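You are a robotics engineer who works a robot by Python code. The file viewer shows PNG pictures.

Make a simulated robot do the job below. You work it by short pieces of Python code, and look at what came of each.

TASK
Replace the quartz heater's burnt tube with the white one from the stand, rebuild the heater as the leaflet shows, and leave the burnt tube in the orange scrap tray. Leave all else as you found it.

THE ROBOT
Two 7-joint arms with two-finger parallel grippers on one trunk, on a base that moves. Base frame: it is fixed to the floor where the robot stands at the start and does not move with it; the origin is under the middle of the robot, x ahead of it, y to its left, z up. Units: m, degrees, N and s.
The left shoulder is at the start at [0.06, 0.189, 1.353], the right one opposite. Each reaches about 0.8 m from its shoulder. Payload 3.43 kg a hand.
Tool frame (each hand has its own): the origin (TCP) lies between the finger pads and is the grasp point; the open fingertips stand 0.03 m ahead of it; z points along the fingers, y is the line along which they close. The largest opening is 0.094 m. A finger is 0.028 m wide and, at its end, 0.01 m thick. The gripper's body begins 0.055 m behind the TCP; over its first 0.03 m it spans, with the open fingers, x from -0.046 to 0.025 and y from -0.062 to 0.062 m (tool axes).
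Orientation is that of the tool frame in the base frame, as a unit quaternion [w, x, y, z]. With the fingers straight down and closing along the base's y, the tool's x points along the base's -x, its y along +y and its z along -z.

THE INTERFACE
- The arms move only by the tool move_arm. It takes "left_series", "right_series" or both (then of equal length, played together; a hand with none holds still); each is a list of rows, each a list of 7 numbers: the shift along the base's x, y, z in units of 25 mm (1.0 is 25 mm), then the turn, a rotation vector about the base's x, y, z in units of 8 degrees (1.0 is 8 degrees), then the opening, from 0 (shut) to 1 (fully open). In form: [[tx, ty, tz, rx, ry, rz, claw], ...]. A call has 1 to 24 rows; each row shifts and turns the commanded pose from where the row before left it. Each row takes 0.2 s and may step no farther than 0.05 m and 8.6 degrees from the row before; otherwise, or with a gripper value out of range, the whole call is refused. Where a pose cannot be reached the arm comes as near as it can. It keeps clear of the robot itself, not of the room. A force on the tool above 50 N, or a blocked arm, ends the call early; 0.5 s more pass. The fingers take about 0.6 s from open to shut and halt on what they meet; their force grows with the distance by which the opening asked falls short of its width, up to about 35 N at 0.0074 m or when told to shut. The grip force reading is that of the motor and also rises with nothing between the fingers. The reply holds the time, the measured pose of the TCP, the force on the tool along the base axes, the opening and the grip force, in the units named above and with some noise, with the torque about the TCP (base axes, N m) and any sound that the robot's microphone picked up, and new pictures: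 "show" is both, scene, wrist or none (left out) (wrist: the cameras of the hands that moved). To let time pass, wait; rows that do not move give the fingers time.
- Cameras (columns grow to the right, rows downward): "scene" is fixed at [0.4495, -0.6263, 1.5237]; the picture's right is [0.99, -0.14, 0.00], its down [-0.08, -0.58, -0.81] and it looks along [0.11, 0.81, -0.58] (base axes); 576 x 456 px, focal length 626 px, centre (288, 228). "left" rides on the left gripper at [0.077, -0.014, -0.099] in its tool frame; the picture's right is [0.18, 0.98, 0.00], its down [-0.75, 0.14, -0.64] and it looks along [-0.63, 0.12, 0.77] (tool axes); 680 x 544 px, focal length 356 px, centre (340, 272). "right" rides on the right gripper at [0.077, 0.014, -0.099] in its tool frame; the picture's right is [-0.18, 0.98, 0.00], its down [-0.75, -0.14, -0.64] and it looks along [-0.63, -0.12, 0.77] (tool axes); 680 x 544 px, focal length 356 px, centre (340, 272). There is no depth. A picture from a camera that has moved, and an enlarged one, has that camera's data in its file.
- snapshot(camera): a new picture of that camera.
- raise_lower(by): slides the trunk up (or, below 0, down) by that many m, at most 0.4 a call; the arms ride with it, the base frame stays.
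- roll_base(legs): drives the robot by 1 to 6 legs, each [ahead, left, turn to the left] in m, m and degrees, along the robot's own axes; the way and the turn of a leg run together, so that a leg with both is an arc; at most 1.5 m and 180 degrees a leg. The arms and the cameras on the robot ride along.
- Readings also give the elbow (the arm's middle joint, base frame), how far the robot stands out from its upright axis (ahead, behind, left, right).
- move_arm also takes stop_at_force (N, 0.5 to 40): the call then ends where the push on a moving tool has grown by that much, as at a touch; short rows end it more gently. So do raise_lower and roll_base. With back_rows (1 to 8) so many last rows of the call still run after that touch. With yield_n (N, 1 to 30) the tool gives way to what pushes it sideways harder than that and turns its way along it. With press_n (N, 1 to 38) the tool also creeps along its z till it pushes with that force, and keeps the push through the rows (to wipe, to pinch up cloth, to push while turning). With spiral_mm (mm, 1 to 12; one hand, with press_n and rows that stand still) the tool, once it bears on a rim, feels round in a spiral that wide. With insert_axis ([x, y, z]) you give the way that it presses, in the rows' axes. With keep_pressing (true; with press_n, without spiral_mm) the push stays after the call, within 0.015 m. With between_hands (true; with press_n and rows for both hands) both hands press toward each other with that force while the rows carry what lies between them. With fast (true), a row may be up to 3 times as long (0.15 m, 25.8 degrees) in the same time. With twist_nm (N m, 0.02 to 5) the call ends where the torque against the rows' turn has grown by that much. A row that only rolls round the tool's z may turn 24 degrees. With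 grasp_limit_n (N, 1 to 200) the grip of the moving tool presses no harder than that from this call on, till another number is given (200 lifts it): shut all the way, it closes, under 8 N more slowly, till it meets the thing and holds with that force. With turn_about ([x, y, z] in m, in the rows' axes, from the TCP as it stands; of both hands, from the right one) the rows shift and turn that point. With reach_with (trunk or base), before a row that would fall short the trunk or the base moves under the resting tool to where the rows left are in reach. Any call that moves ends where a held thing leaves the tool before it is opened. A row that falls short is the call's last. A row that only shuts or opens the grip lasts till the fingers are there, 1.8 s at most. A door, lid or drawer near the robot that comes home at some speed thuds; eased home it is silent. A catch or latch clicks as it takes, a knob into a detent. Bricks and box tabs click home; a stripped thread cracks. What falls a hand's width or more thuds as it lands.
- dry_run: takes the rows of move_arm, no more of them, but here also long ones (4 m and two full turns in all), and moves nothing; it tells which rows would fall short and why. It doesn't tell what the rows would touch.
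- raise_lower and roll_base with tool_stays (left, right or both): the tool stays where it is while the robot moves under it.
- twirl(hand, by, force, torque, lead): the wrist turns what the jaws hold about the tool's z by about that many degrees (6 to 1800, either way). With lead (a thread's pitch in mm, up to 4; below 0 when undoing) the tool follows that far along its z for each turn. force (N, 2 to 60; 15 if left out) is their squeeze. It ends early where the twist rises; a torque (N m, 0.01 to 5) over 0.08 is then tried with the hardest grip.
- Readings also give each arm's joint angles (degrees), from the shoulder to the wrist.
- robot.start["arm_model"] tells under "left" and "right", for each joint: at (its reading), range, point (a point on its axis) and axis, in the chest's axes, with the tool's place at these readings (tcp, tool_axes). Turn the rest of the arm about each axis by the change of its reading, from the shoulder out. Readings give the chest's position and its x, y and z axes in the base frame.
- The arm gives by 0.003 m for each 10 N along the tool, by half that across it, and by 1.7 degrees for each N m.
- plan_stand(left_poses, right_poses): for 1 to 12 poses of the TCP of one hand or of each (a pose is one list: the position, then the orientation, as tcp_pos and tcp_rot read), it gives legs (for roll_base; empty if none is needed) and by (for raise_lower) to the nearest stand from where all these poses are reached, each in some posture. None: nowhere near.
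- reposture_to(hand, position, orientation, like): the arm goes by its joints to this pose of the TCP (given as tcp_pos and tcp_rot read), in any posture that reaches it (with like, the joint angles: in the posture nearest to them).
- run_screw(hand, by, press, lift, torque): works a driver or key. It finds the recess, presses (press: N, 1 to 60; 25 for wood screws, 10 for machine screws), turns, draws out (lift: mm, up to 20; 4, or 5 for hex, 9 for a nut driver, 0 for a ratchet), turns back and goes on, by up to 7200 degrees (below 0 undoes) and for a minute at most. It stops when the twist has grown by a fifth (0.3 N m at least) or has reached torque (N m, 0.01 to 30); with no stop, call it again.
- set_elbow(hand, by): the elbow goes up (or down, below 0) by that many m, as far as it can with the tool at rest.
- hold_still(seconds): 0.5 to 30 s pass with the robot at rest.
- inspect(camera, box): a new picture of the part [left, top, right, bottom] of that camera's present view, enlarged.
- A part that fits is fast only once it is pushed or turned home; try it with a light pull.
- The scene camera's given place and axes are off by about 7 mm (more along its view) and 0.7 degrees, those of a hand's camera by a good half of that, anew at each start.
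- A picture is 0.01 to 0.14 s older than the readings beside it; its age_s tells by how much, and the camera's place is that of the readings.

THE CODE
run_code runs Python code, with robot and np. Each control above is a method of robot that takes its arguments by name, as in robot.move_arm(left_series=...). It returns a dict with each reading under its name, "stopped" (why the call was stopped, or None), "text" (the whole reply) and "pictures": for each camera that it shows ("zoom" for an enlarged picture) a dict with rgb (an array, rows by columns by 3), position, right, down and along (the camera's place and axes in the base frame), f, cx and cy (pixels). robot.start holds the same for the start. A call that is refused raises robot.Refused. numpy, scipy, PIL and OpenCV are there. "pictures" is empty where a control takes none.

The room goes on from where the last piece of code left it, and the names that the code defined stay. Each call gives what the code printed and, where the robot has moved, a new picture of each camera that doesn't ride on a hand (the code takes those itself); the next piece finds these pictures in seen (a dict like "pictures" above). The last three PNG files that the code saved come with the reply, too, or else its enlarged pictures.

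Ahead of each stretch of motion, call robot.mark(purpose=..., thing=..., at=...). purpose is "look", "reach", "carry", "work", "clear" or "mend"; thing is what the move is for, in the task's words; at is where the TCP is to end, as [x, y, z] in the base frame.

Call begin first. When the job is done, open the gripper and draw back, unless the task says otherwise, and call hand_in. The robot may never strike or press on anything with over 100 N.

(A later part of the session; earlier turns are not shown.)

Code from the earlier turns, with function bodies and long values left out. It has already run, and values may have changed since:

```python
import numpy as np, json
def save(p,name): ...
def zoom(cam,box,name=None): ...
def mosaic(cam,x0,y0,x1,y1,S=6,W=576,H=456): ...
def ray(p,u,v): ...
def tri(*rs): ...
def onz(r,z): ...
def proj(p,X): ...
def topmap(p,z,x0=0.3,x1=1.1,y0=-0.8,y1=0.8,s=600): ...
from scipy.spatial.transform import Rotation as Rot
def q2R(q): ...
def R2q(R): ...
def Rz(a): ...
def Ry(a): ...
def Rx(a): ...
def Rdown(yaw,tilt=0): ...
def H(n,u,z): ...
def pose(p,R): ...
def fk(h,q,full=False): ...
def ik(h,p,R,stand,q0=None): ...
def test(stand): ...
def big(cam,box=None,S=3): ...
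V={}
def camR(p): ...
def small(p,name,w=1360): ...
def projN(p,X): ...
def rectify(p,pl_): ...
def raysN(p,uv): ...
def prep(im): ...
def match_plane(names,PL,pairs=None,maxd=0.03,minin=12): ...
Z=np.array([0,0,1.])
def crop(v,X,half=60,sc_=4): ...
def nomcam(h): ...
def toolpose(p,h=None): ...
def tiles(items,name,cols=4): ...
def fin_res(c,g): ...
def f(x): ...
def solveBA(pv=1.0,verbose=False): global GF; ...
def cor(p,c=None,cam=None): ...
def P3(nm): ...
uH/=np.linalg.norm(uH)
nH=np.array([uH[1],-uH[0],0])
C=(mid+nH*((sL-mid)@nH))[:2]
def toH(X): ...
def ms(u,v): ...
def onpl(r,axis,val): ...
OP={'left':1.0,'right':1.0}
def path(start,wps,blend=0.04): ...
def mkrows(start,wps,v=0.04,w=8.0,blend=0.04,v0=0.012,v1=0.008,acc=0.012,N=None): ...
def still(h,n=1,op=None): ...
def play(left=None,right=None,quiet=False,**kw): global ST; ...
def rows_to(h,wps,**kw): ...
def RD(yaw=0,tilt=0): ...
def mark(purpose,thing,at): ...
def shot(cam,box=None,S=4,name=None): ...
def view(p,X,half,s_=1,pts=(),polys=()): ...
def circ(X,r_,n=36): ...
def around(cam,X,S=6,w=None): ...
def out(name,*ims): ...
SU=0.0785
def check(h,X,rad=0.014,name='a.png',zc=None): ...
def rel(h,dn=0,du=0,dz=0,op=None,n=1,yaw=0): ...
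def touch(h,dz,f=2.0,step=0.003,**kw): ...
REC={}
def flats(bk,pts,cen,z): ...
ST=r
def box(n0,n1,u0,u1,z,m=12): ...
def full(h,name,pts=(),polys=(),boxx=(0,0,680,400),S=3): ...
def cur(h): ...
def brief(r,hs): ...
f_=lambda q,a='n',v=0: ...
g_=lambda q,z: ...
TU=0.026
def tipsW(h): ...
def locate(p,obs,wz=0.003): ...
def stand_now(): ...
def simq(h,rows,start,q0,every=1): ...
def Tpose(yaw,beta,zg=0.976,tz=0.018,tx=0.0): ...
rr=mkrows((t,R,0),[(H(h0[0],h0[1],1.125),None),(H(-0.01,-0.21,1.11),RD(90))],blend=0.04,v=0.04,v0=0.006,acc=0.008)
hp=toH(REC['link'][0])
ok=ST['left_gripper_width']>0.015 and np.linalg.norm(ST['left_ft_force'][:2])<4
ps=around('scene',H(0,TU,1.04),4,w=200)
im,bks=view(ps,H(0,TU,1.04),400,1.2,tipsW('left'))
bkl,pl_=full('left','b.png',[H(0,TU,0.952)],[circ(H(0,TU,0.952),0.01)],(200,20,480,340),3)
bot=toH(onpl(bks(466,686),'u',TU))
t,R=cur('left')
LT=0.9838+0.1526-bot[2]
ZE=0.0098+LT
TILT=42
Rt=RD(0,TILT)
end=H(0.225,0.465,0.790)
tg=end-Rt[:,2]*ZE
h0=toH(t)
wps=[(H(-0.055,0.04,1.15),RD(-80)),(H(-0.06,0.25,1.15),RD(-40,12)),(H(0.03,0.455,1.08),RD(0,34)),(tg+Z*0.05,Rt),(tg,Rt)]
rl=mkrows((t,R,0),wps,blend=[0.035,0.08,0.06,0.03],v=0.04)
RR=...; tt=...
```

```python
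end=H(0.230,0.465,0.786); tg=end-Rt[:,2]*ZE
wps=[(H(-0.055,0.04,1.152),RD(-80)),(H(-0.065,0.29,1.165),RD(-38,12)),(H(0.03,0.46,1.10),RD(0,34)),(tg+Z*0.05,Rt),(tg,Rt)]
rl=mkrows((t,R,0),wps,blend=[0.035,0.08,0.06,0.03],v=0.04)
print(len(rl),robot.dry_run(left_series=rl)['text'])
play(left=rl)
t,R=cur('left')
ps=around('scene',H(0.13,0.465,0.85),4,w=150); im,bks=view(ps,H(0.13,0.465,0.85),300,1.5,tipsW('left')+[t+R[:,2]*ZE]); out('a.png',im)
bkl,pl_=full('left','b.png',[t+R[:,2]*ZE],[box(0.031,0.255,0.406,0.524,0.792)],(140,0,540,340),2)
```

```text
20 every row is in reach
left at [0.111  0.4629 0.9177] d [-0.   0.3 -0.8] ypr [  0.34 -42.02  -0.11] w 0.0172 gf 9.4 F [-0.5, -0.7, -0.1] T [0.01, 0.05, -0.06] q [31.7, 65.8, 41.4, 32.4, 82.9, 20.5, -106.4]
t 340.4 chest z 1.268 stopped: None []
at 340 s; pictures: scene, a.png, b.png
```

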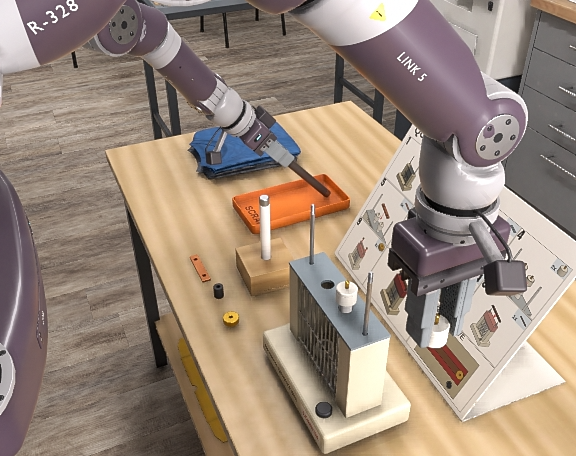

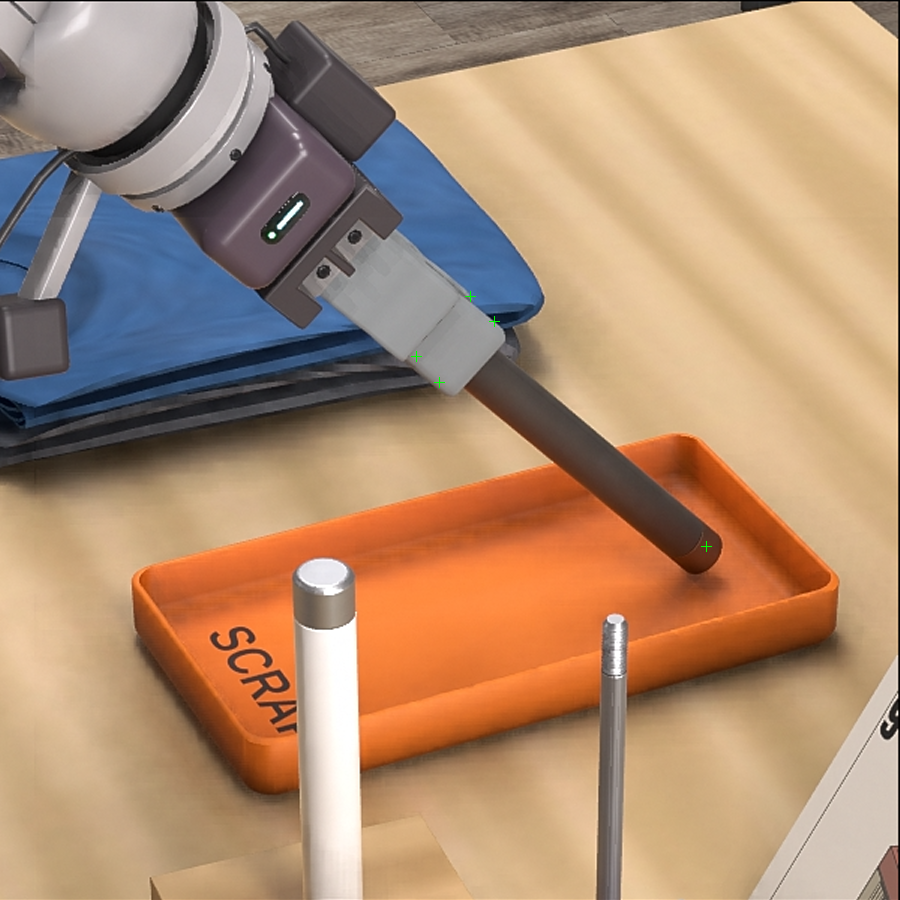

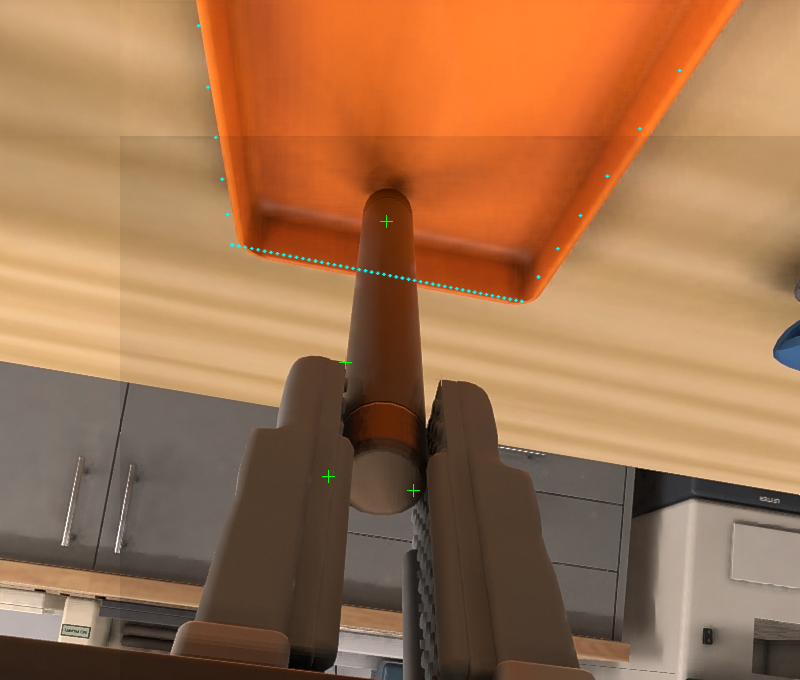

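```python
def arcT(th):
    s_=(48-th)/45; E=np.array([0.2315-0.006*s_,0.784-0.005*min(1,s_*5)])
    P=E+0.16*np.array([-np.cos(np.radians(th)),np.sin(np.radians(th))]); return H(P[0],0.463,P[1])-Rt[:,2]*0.02
def arcrows(ths):
    P=np.array([arcT(a) for a in ths]); return [[*map(float,d/0.025),0,0,0,0.0] for d in np.diff(P,axis=0)]
print(toH(arcT(48)),toH(arcT(3)))
play(left=arcrows([48,46.5,44,40,35,30,25,21]),grasp_limit_n=6)
t,R=cur('left')
ps=around('scene',H(0.11,0.465,0.82),4,w=150); im,bks=view(ps,H(0.11,0.465,0.82),300,1.5,tipsW('left')); out('a.png',im)
bkl,pl_=full('left','b.png',[],[box(0.031,0.255,0.406,0.524,0.792)],(140,40,540,380),2)
```

```text
[0.1111 0.463  0.9178] [0.0523 0.463  0.8022]
left at [0.0639 0.4633 0.8509] d [ 0.8 -0.5 -0.4] ypr [  0.42 -42.3   -0.21] w 0.0173 gf 6.5 F [0.2, 0.3, 0.5] T [0.03, -0.06, -0.03] q [34.9, 71.3, 53.5, 18.8, 91.4, 22.4, -118.1]
t 342.2 chest z 1.268 stopped: None []
at 342 s; pictures: scene, a.png, b.png
```

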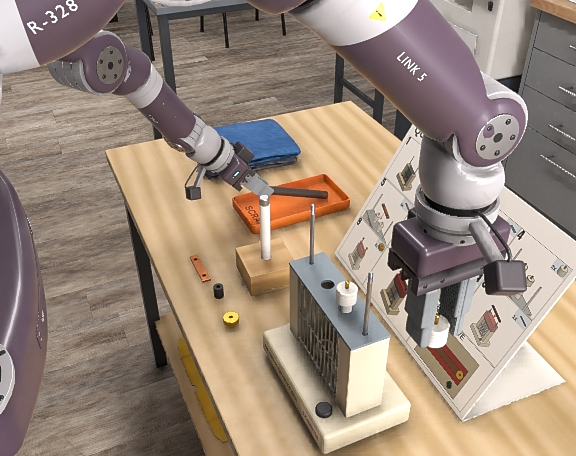

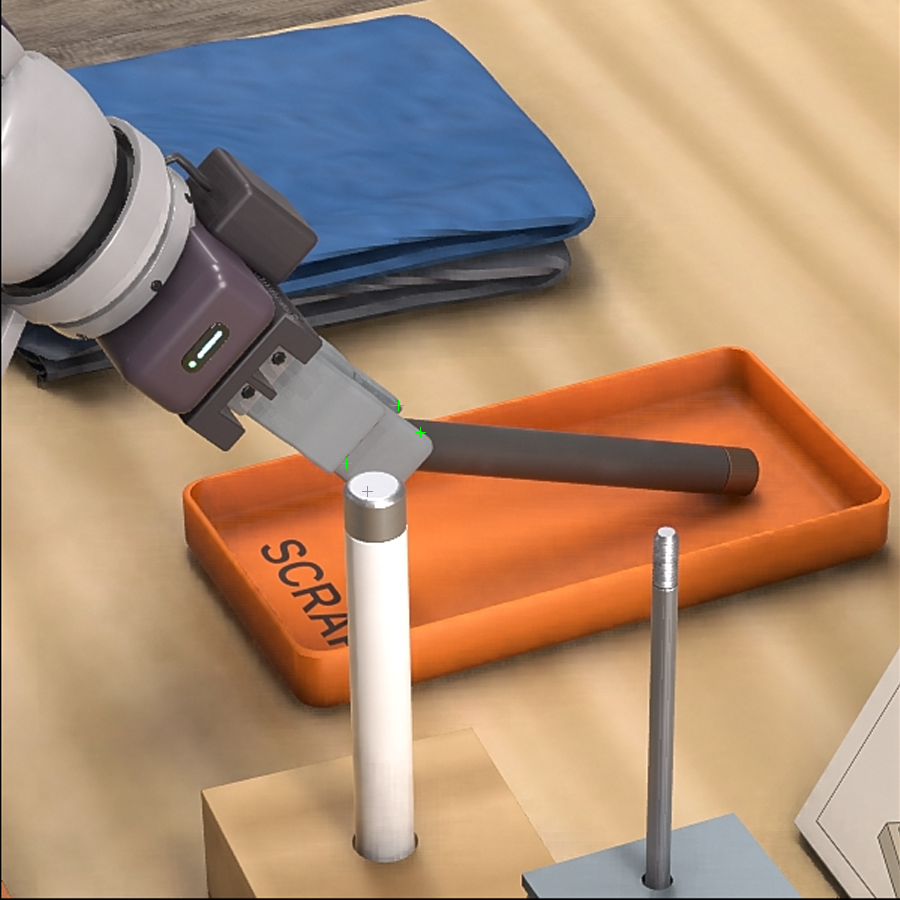

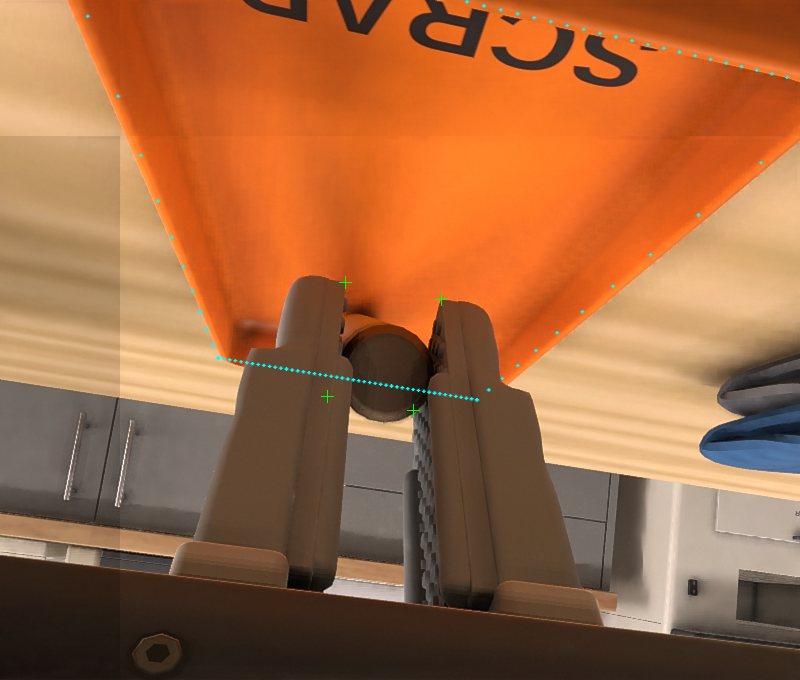

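```python
rl=arcrows([21,18,14,10,7,5.2,4.4]); d=robot.dry_run(left_series=rl)['text']; print(d)
if 'every row' in d:
    play(left=rl)
    bkl,pl_=full('left','b.png',[],[box(0.031,0.255,0.406,0.524,0.792)],(140,40,540,380),2)
    ps=around('scene',H(0.11,0.465,0.82),4,w=150); im,bks=view(ps,H(0.11,0.465,0.82),300,1.5,tipsW('left')); out('a.png',im)
```

```text
every row is in reach
left at [0.0522 0.4644 0.8068] d [ 0.1 -0.1  0. ] ypr [  0.21 -41.9   -0.1 ] w 0.0172 gf 6.3 F [0.1, -0.1, 0.4] T [0.03, -0.08, -0.01] q [35.8, 81.5, 48.4, 15.1, 93.2, 22.8, -121.1]
t 343.9 chest z 1.2664 stopped: None []
at 344 s; pictures: scene, b.png, a.png
```

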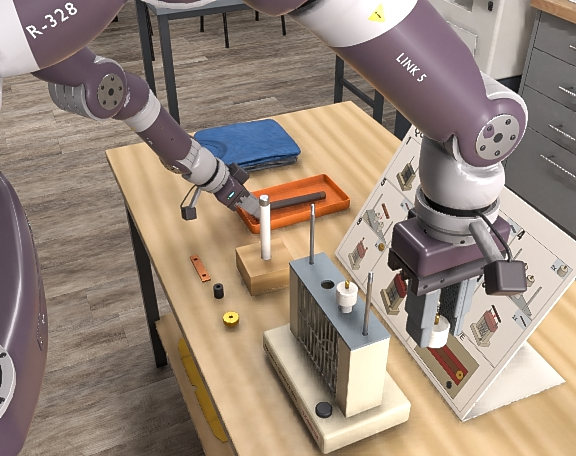

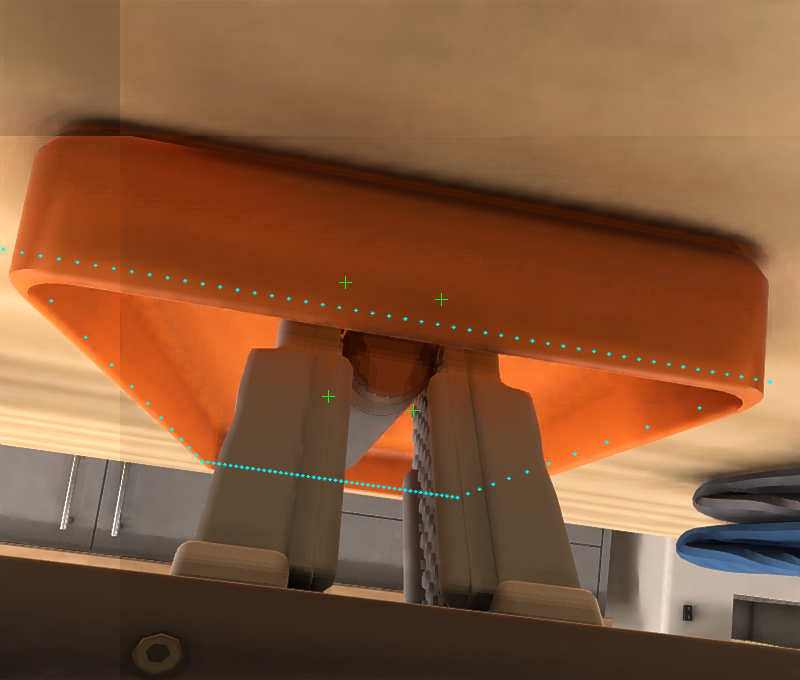

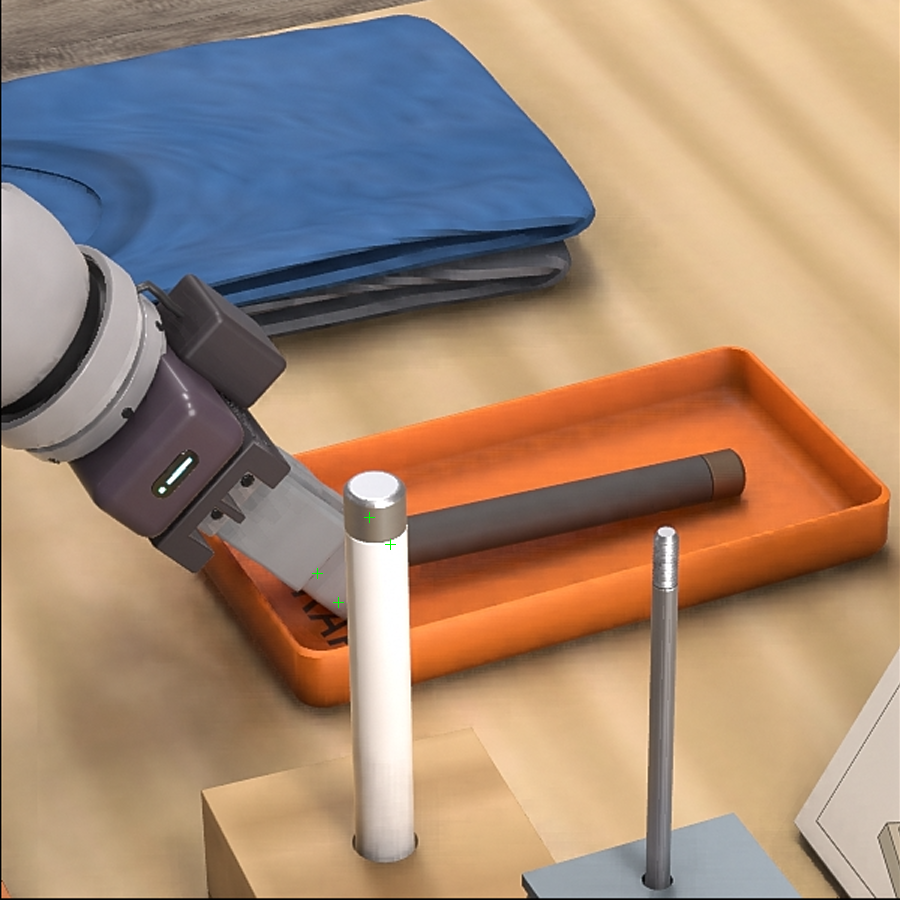

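```python
ntop=tri(ms(338,514),ray(cor(V['l1']),839*2,530*2))[0]; print(toH(ntop))
mark('clear','burnt tube',H(0.05,0.46,0.87))
play(left=still('left',3,0.30),quiet=True)
t,R=cur('left'); nt=toH(ntop)
mark('reach','white tube',H(nt[0],nt[1],0.953))
rl=mkrows((t,R,0.30),[(t+Z*0.07,R),(H(0.01,0.38,1.02),RD(-50,16),0.34),(H(nt[0],nt[1],1.03),RD(-90)),(H(nt[0],nt[1],0.984),RD(-90),0.34)],blend=[0.035,0.05,0.025],v=0.04)
print(len(rl),robot.dry_run(left_series=rl)['text'])
play(left=rl)
bkl,pl_=full('left','b.png',[ntop,np.r_[ntop[:2],0.8135]],[circ(ntop,0.009),circ(np.r_[ntop[:2],0.8135],0.009)],(240,20,440,300),4); V['new0']=pl_
ps=around('scene',np.r_[ntop[:2],0.88],6,w=110); im,bks=view(ps,np.r_[ntop[:2],0.88],330,1.6,tipsW('left')+[ntop],[circ(np.r_[ntop[:2],z_],0.009) for z_ in(0.943,0.88,0.8135)]); out('a.png',im)
```

```text
[0.0083 0.2804 0.943 ]
18 every row is in reach
left at [0.0093 0.2794 0.9852] d [0.2 0.7 0.3] ypr [-89.76  -0.08  -0.11] w 0.0313 gf 0.1 F [0.0, 0.7, 0.0] T [0.02, -0.01, 0.01] q [9.4, 39.8, 40.0, 62.2, 0.1, 38.1, -98.8]
t 349.7 chest z 1.2665 stopped: None []
at 350 s; pictures: scene, b.png, a.png
```

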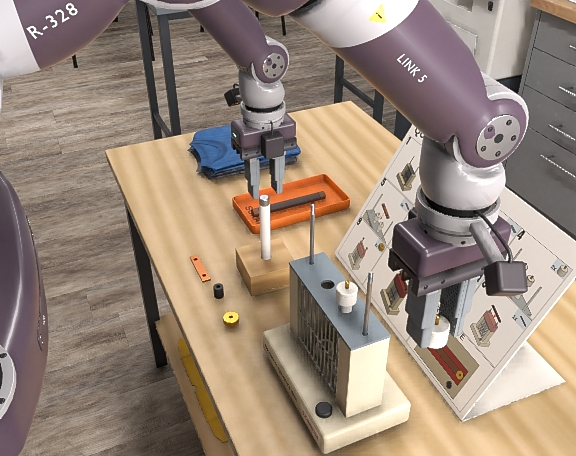

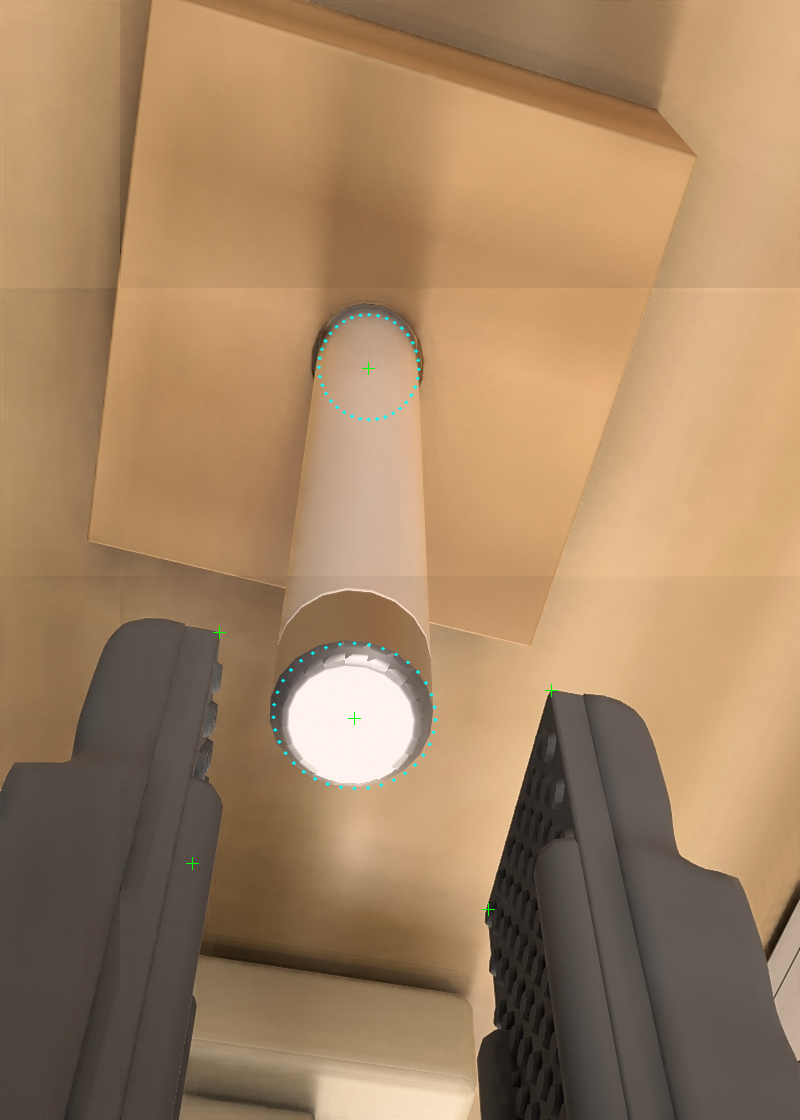

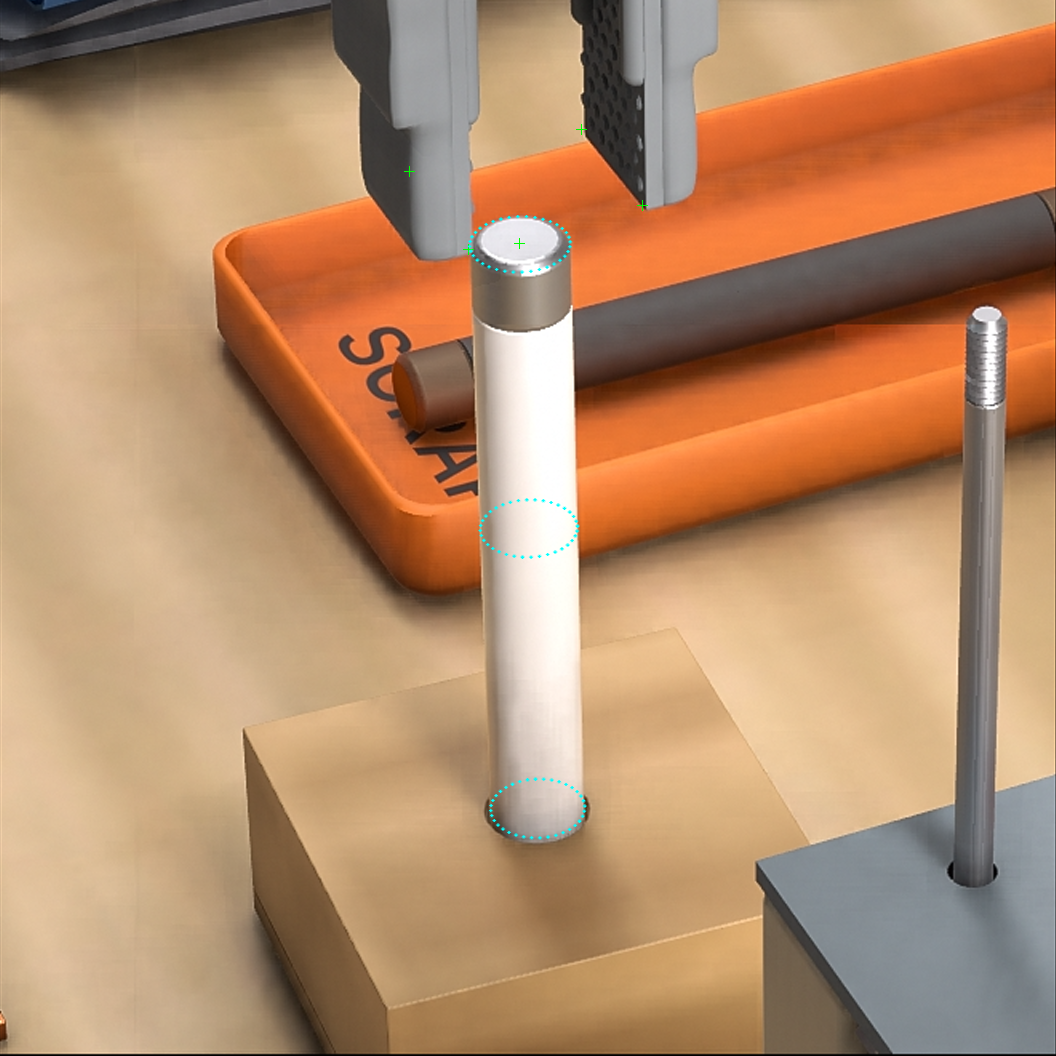

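```python
play(left=rel('left',-0.0011,0.0,-0.028,0.30,2)+rel('left',0,0,-0.004,0.28,1))
bk,bk2=check('left',ntop,0.009)
```

```text
left at [0.0077 0.2797 0.9542] d [0.8 0.2 0.7] ypr [-89.76  -0.2   -0.4 ] w 0.0284 gf 0.1 F [0.2, 0.1, -0.2] T [0.0, 0.03, 0.03] q [9.3, 44.6, 40.2, 59.7, 0.1, 35.7, -98.8]
t 350.8 chest z 1.2665 stopped: None []
axis at [0.0084 0.2798 0.943 ]
at 351 s; pictures: scene, a.png
```

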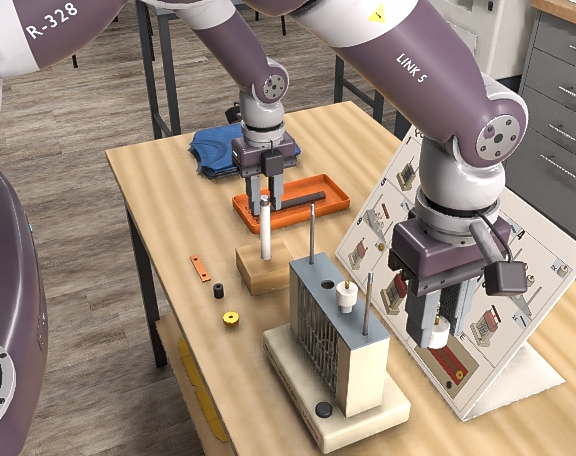

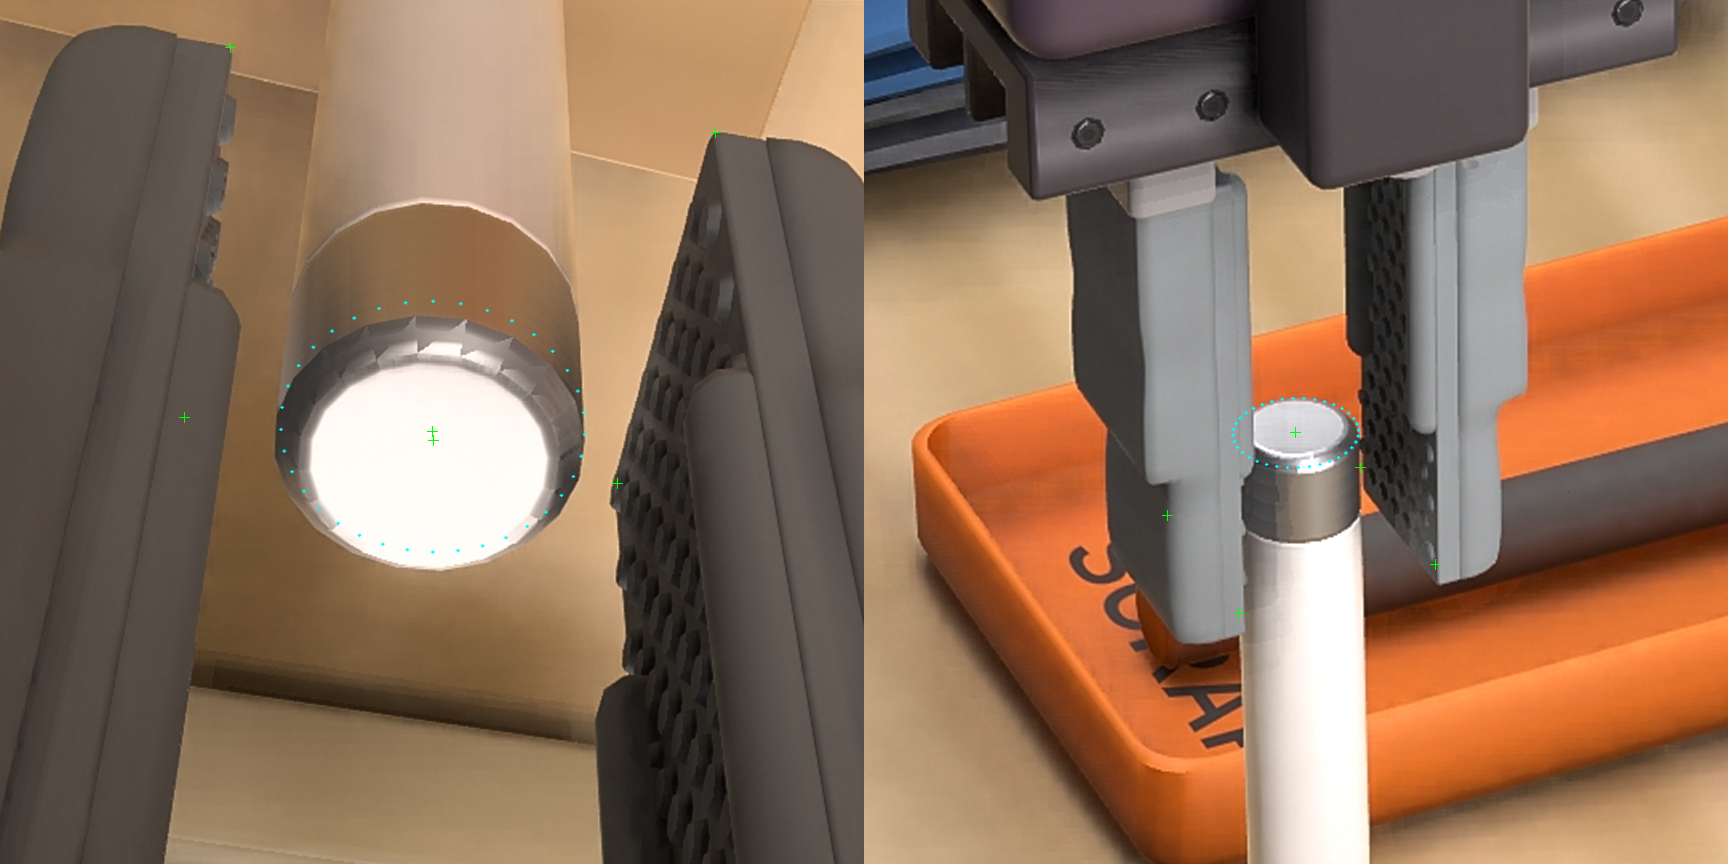

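```python
play(left=still('left',3,0.0),grasp_limit_n=14)
t,R=cur('left'); h0=toH(t)
if ST['left_gripper_width']>0.015:
    mark('carry','white tube',H(0,TU,0.993))
    rl=mkrows((t,R,0),[(H(h0[0],h0[1],1.07),None),(H(-0.035,0.19,1.15),RD(-90)),(H(-0.045,0.06,1.15),RD(-90)),(H(-0.0015,TU+0.0005,1.148),RD(-90)),(H(-0.0015,TU+0.0005,1.141),RD(-90))],blend=[0.05,0.05,0.03,0.005],v=0.04,v0=0.005,acc=0.008,v1=0.005)
    print(len(rl),robot.dry_run(left_series=rl)['text'])
    play(left=rl)
t,R=cur('left')
ps=around('scene',H(0,TU,0.96),6); im,bks=view(ps,H(0,TU,0.96),150,3,[H(0,TU,0.9515)],[circ(H(0,TU,0.9515),0.01)]); out('a.png',im)
bkl,pl_=full('left','b.png',[H(0,TU,0.9515),H(0,SU,1.0547)],[circ(H(0,TU,0.9515),0.01)],(270,20,400,270),5)
```

```text
left at [0.0084 0.2794 0.9536] d [-0.4  0.9 -0.1] ypr [-89.72  -0.39  -0.23] w 0.0168 gf 11.8 F [-0.5, -0.3, 0.1] T [0.01, 0.0, 0.03] q [9.4, 44.6, 40.2, 59.7, 0.5, 35.7, -99.2]
t 352.2 chest z 1.2665 stopped: None []
15 every row is in reach
left at [-0.0009  0.0259  1.1412] d [ 0.5 -0.1  0.8] ypr [-90.23   0.19   0.18] w 0.0168 gf 12.6 F [1.2, -0.3, -0.1] T [-0.01, 0.0, 0.02] q [-22.1, 32.5, 23.6, 69.1, -0.3, 54.6, -67.6]
t 355.8 chest z 1.2802 stopped: None []
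at 356 s; pictures: scene, a.png, b.png
```

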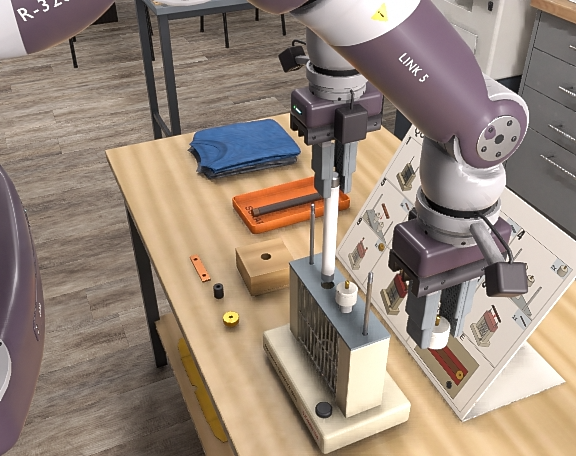

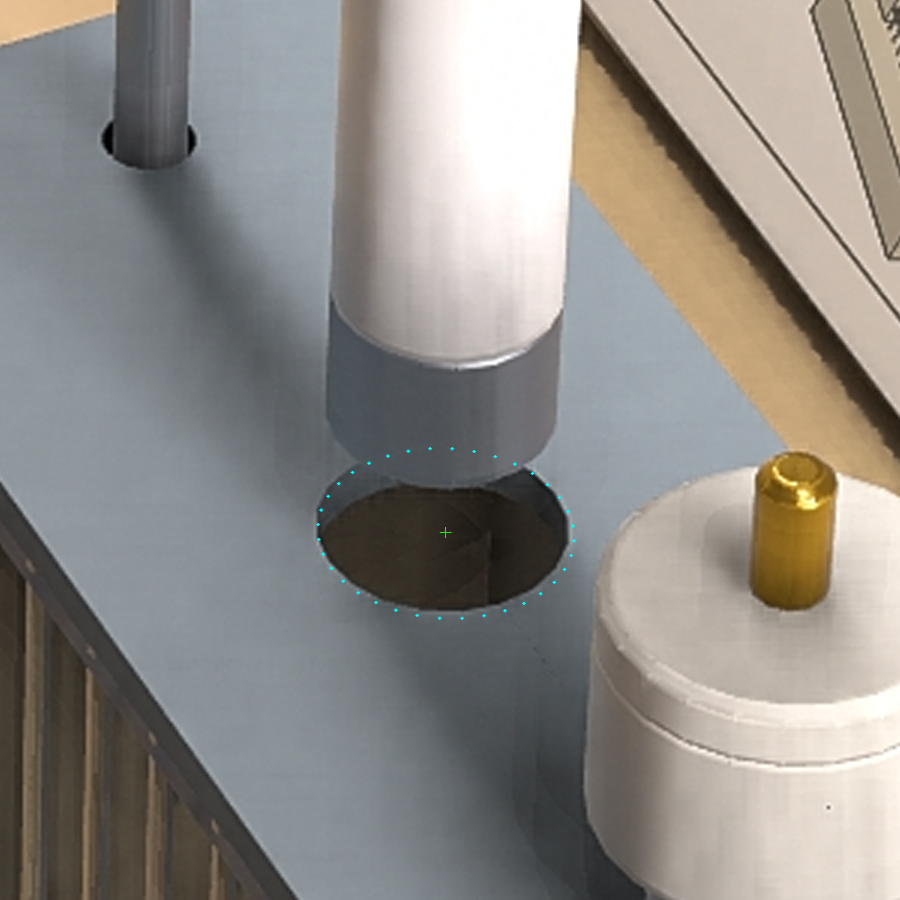

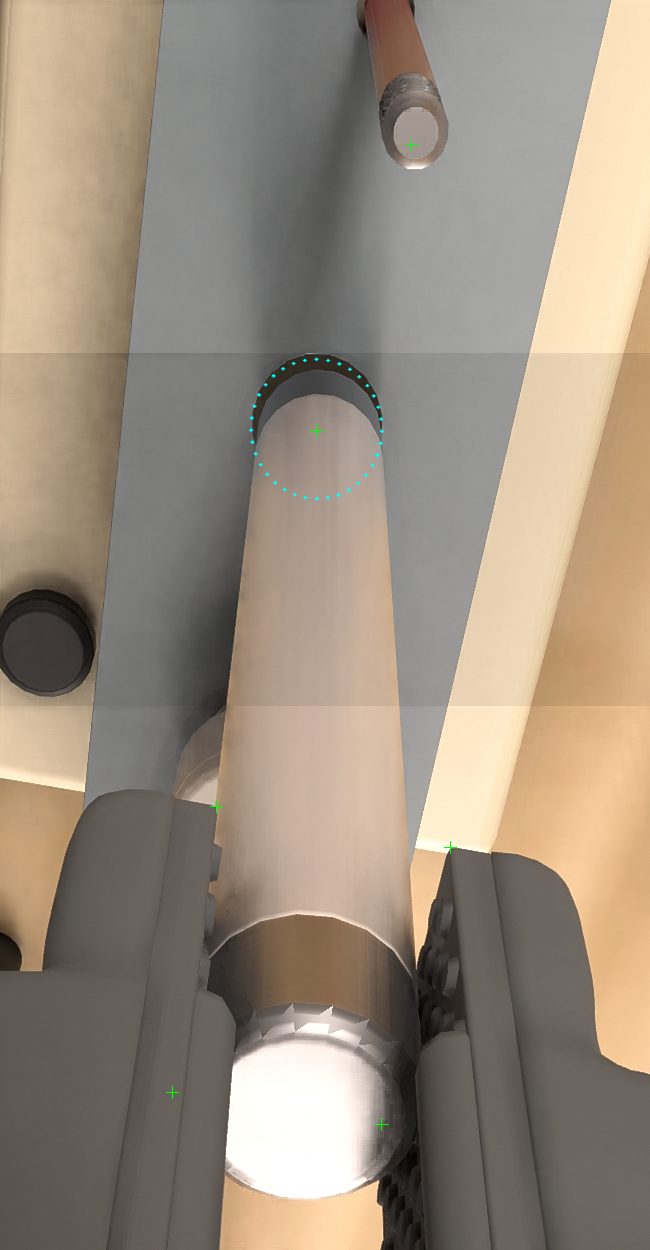

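```python
hole=onz(bks(443,529),0.952); print('hole',toH(hole))
d=hole-onz(bkl(317,422),0.952); print('hand shift',d)
def sh(r): return (r[0]+d,r[1])
X,e=tri(bks(441,413),sh(bkl(319,433))); print('tube bottom',toH(X),e)
t,R=toolpose(pl_); top=onpl(sh(bkl(305,1108)),'z',X[2]+0.1685); print('top',toH(top),'tool',toH(t+d))
```

```text
hole [-0.0003  0.0259  0.952 ]
hand shift [ 0.0002 -0.0014  0.    ]
tube bottom [-0.0002  0.0273  0.9628] [0.0, 0.0]
top [-0.0002  0.0246  1.1313] tool [-0.0006  0.0245  1.142 ]
at 356 s; pictures: none, as the robot has not moved
```

```python
def rel6(h,d=(0,0,0),rv=(0,0,0),n=1,op=None):
    dd=(nH*d[0]+uH*d[1]+Z*d[2])/n/0.025; rr_=(nH*rv[0]+uH*rv[1]+Z*rv[2])/n/8
    return [[*map(float,dd),*map(float,rr_),OP[h] if op is None else op] for i in range(n)]
play(left=rel6('left',(0,0.0012,-0.006),(-0.8,0,0),2))
ps=around('scene',H(0,TU,0.96),6); im,bks=view(ps,H(0,TU,0.96),150,3,[H(0,TU,0.9515)],[circ(H(0,TU,0.9515),0.01)]); out('a.png',im)
bkl,pl_=full('left','b.png',[],[],(280,60,390,148),6)
```

```text
left at [-0.0018  0.0284  1.1341] d [1.  0.9 0.4] ypr [-90.3   -0.19  -0.07] w 0.0168 gf 12.1 F [-0.2, -0.6, -0.8] T [0.0, 0.0, 0.02] q [-21.6, 32.7, 24.1, 69.4, 0.3, 53.7, -68.4]
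t 357.2 chest z 1.2802 stopped: None []
at 357 s; pictures: scene, a.png, b.png
```

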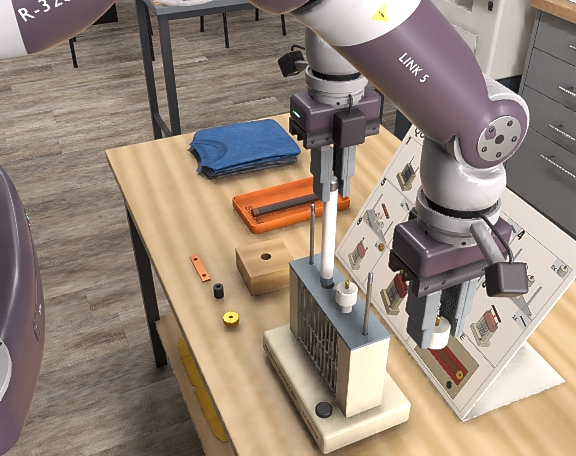

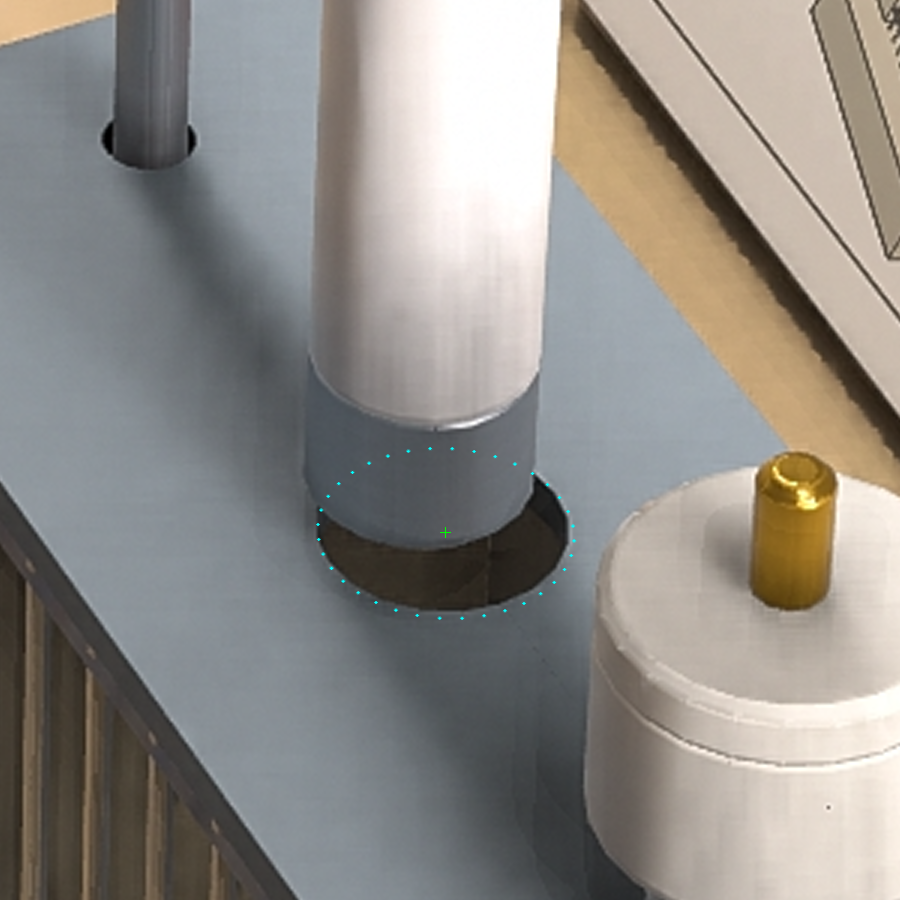

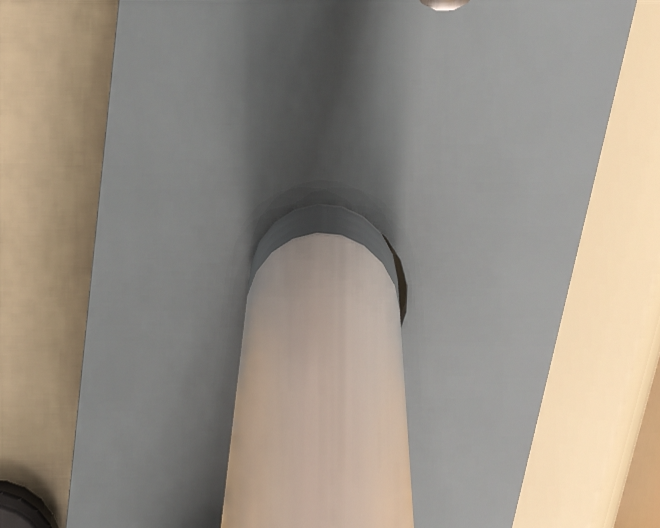

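```python
bkl,pl_=full('left','b.png',[],[],(260,10,410,270),5)
ps2=around('scene',H(0,TU,1.04),4,w=150); im,bks2=view(ps2,H(0,TU,1.04),300,1.8); out('a.png',im)
```

```text
at 357 s; pictures: b.png, a.png
```

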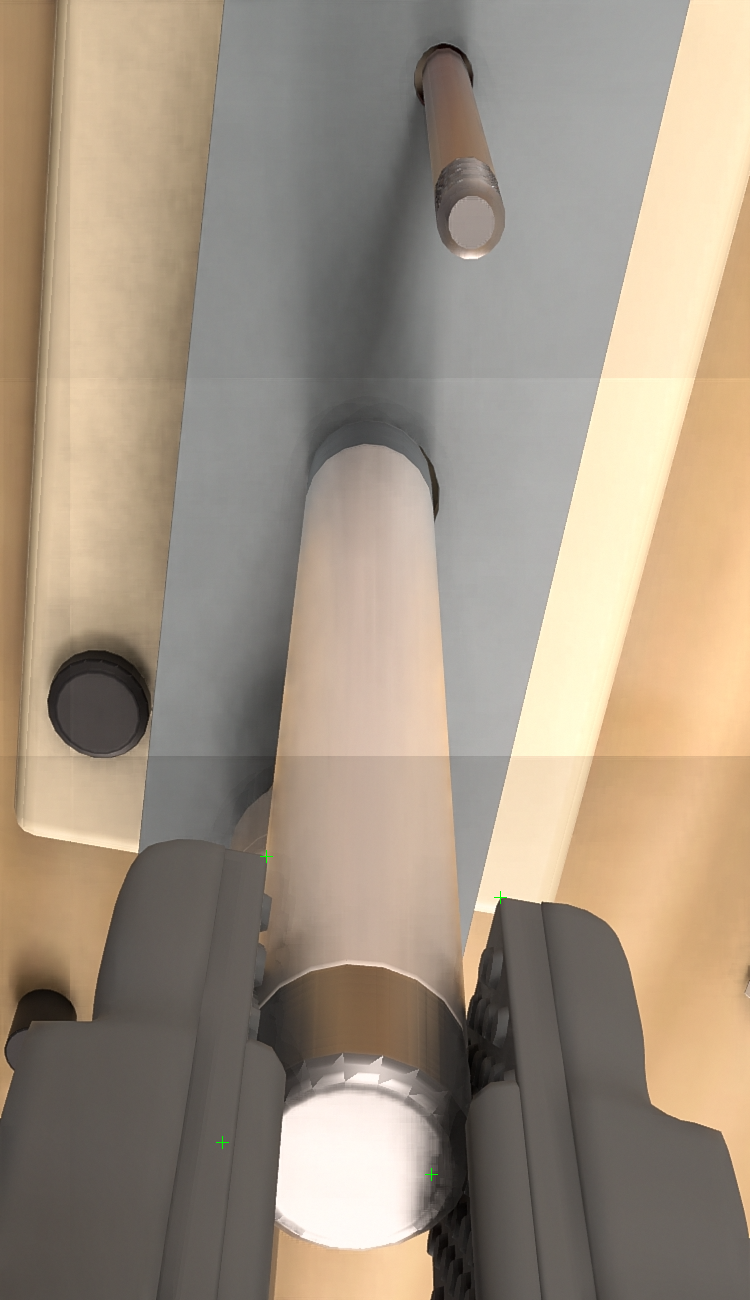

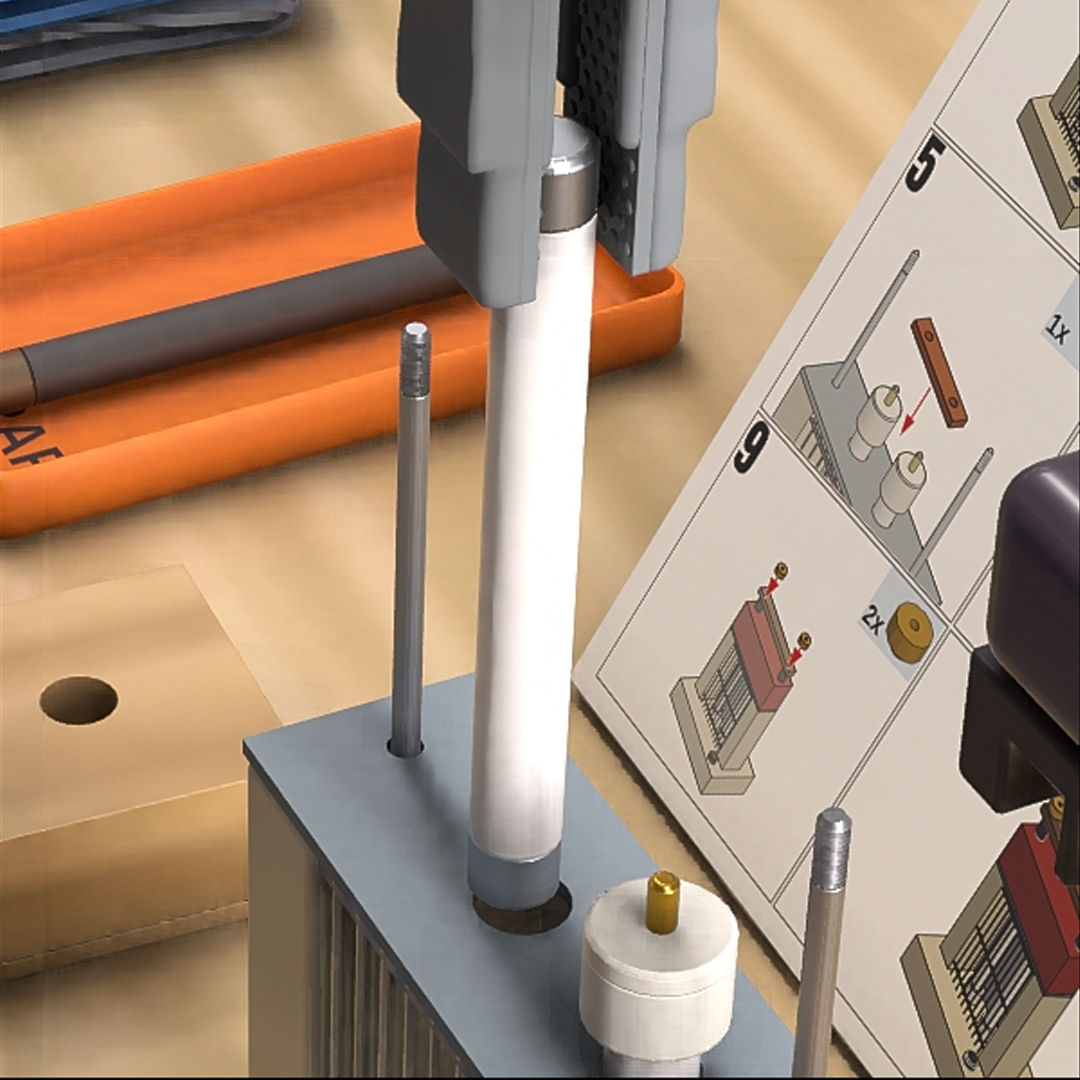

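```python
d=H(-0.0003,0.0784,0.952)-onz(bkl(444,77),0.952); print('shift',toH(np.r_[C,0]+d), 'stud',toH(H(0,SU,1.0547))-toH(onz(bkl(472,222),1.0547)))
print('hole',toH(onz(sh(bkl(373,495)),0.952)))
X,e=tri(bks(420,476),sh(bkl(369,483))); print('tube bottom',toH(X),e)
d2=H(0,SU,1.0547)-onz(bkl(472,222),1.0547); o,dd=bkl(355,1158); print('top',toH(onz((o+d2,dd),X[2]+0.1685)))
```

```text
shift [-0.0001 -0.0027  0.    ] stud [ 0.     -0.0022  0.    ]
hole [-0.0004  0.0259  0.952 ]
tube bottom [-0.0013  0.0284  0.9558] [0.1, 0.1]
top [-0.0005  0.0276  1.1243]
at 357 s; pictures: none, as the robot has not moved
```

```python
play(left=rel6('left',(0.0008,-0.0017,-0.0005),(0,0,0),1)+still('left',1))
ps=around('scene',H(0,TU,0.96),6); im,bks=view(ps,H(0,TU,0.96),150,3,[],[circ(H(-0.0003,0.0259,0.952),0.01)]); out('a.png',im)
bkl,pl_=full('left','b.png',[],[],(260,10,410,150),5)
```

```text
left at [-0.0001  0.0265  1.1339] d [0.6 0.6 0. ] ypr [-90.23  -0.11  -0.05] w 0.0168 gf 12.8 F [-0.7, -0.1, -0.4] T [0.01, 0.01, 0.04] q [-21.7, 33.1, 23.9, 69.0, 0.3, 53.9, -68.2]
t 357.7 chest z 1.2802 stopped: None []
at 358 s; pictures: scene, a.png, b.png
```

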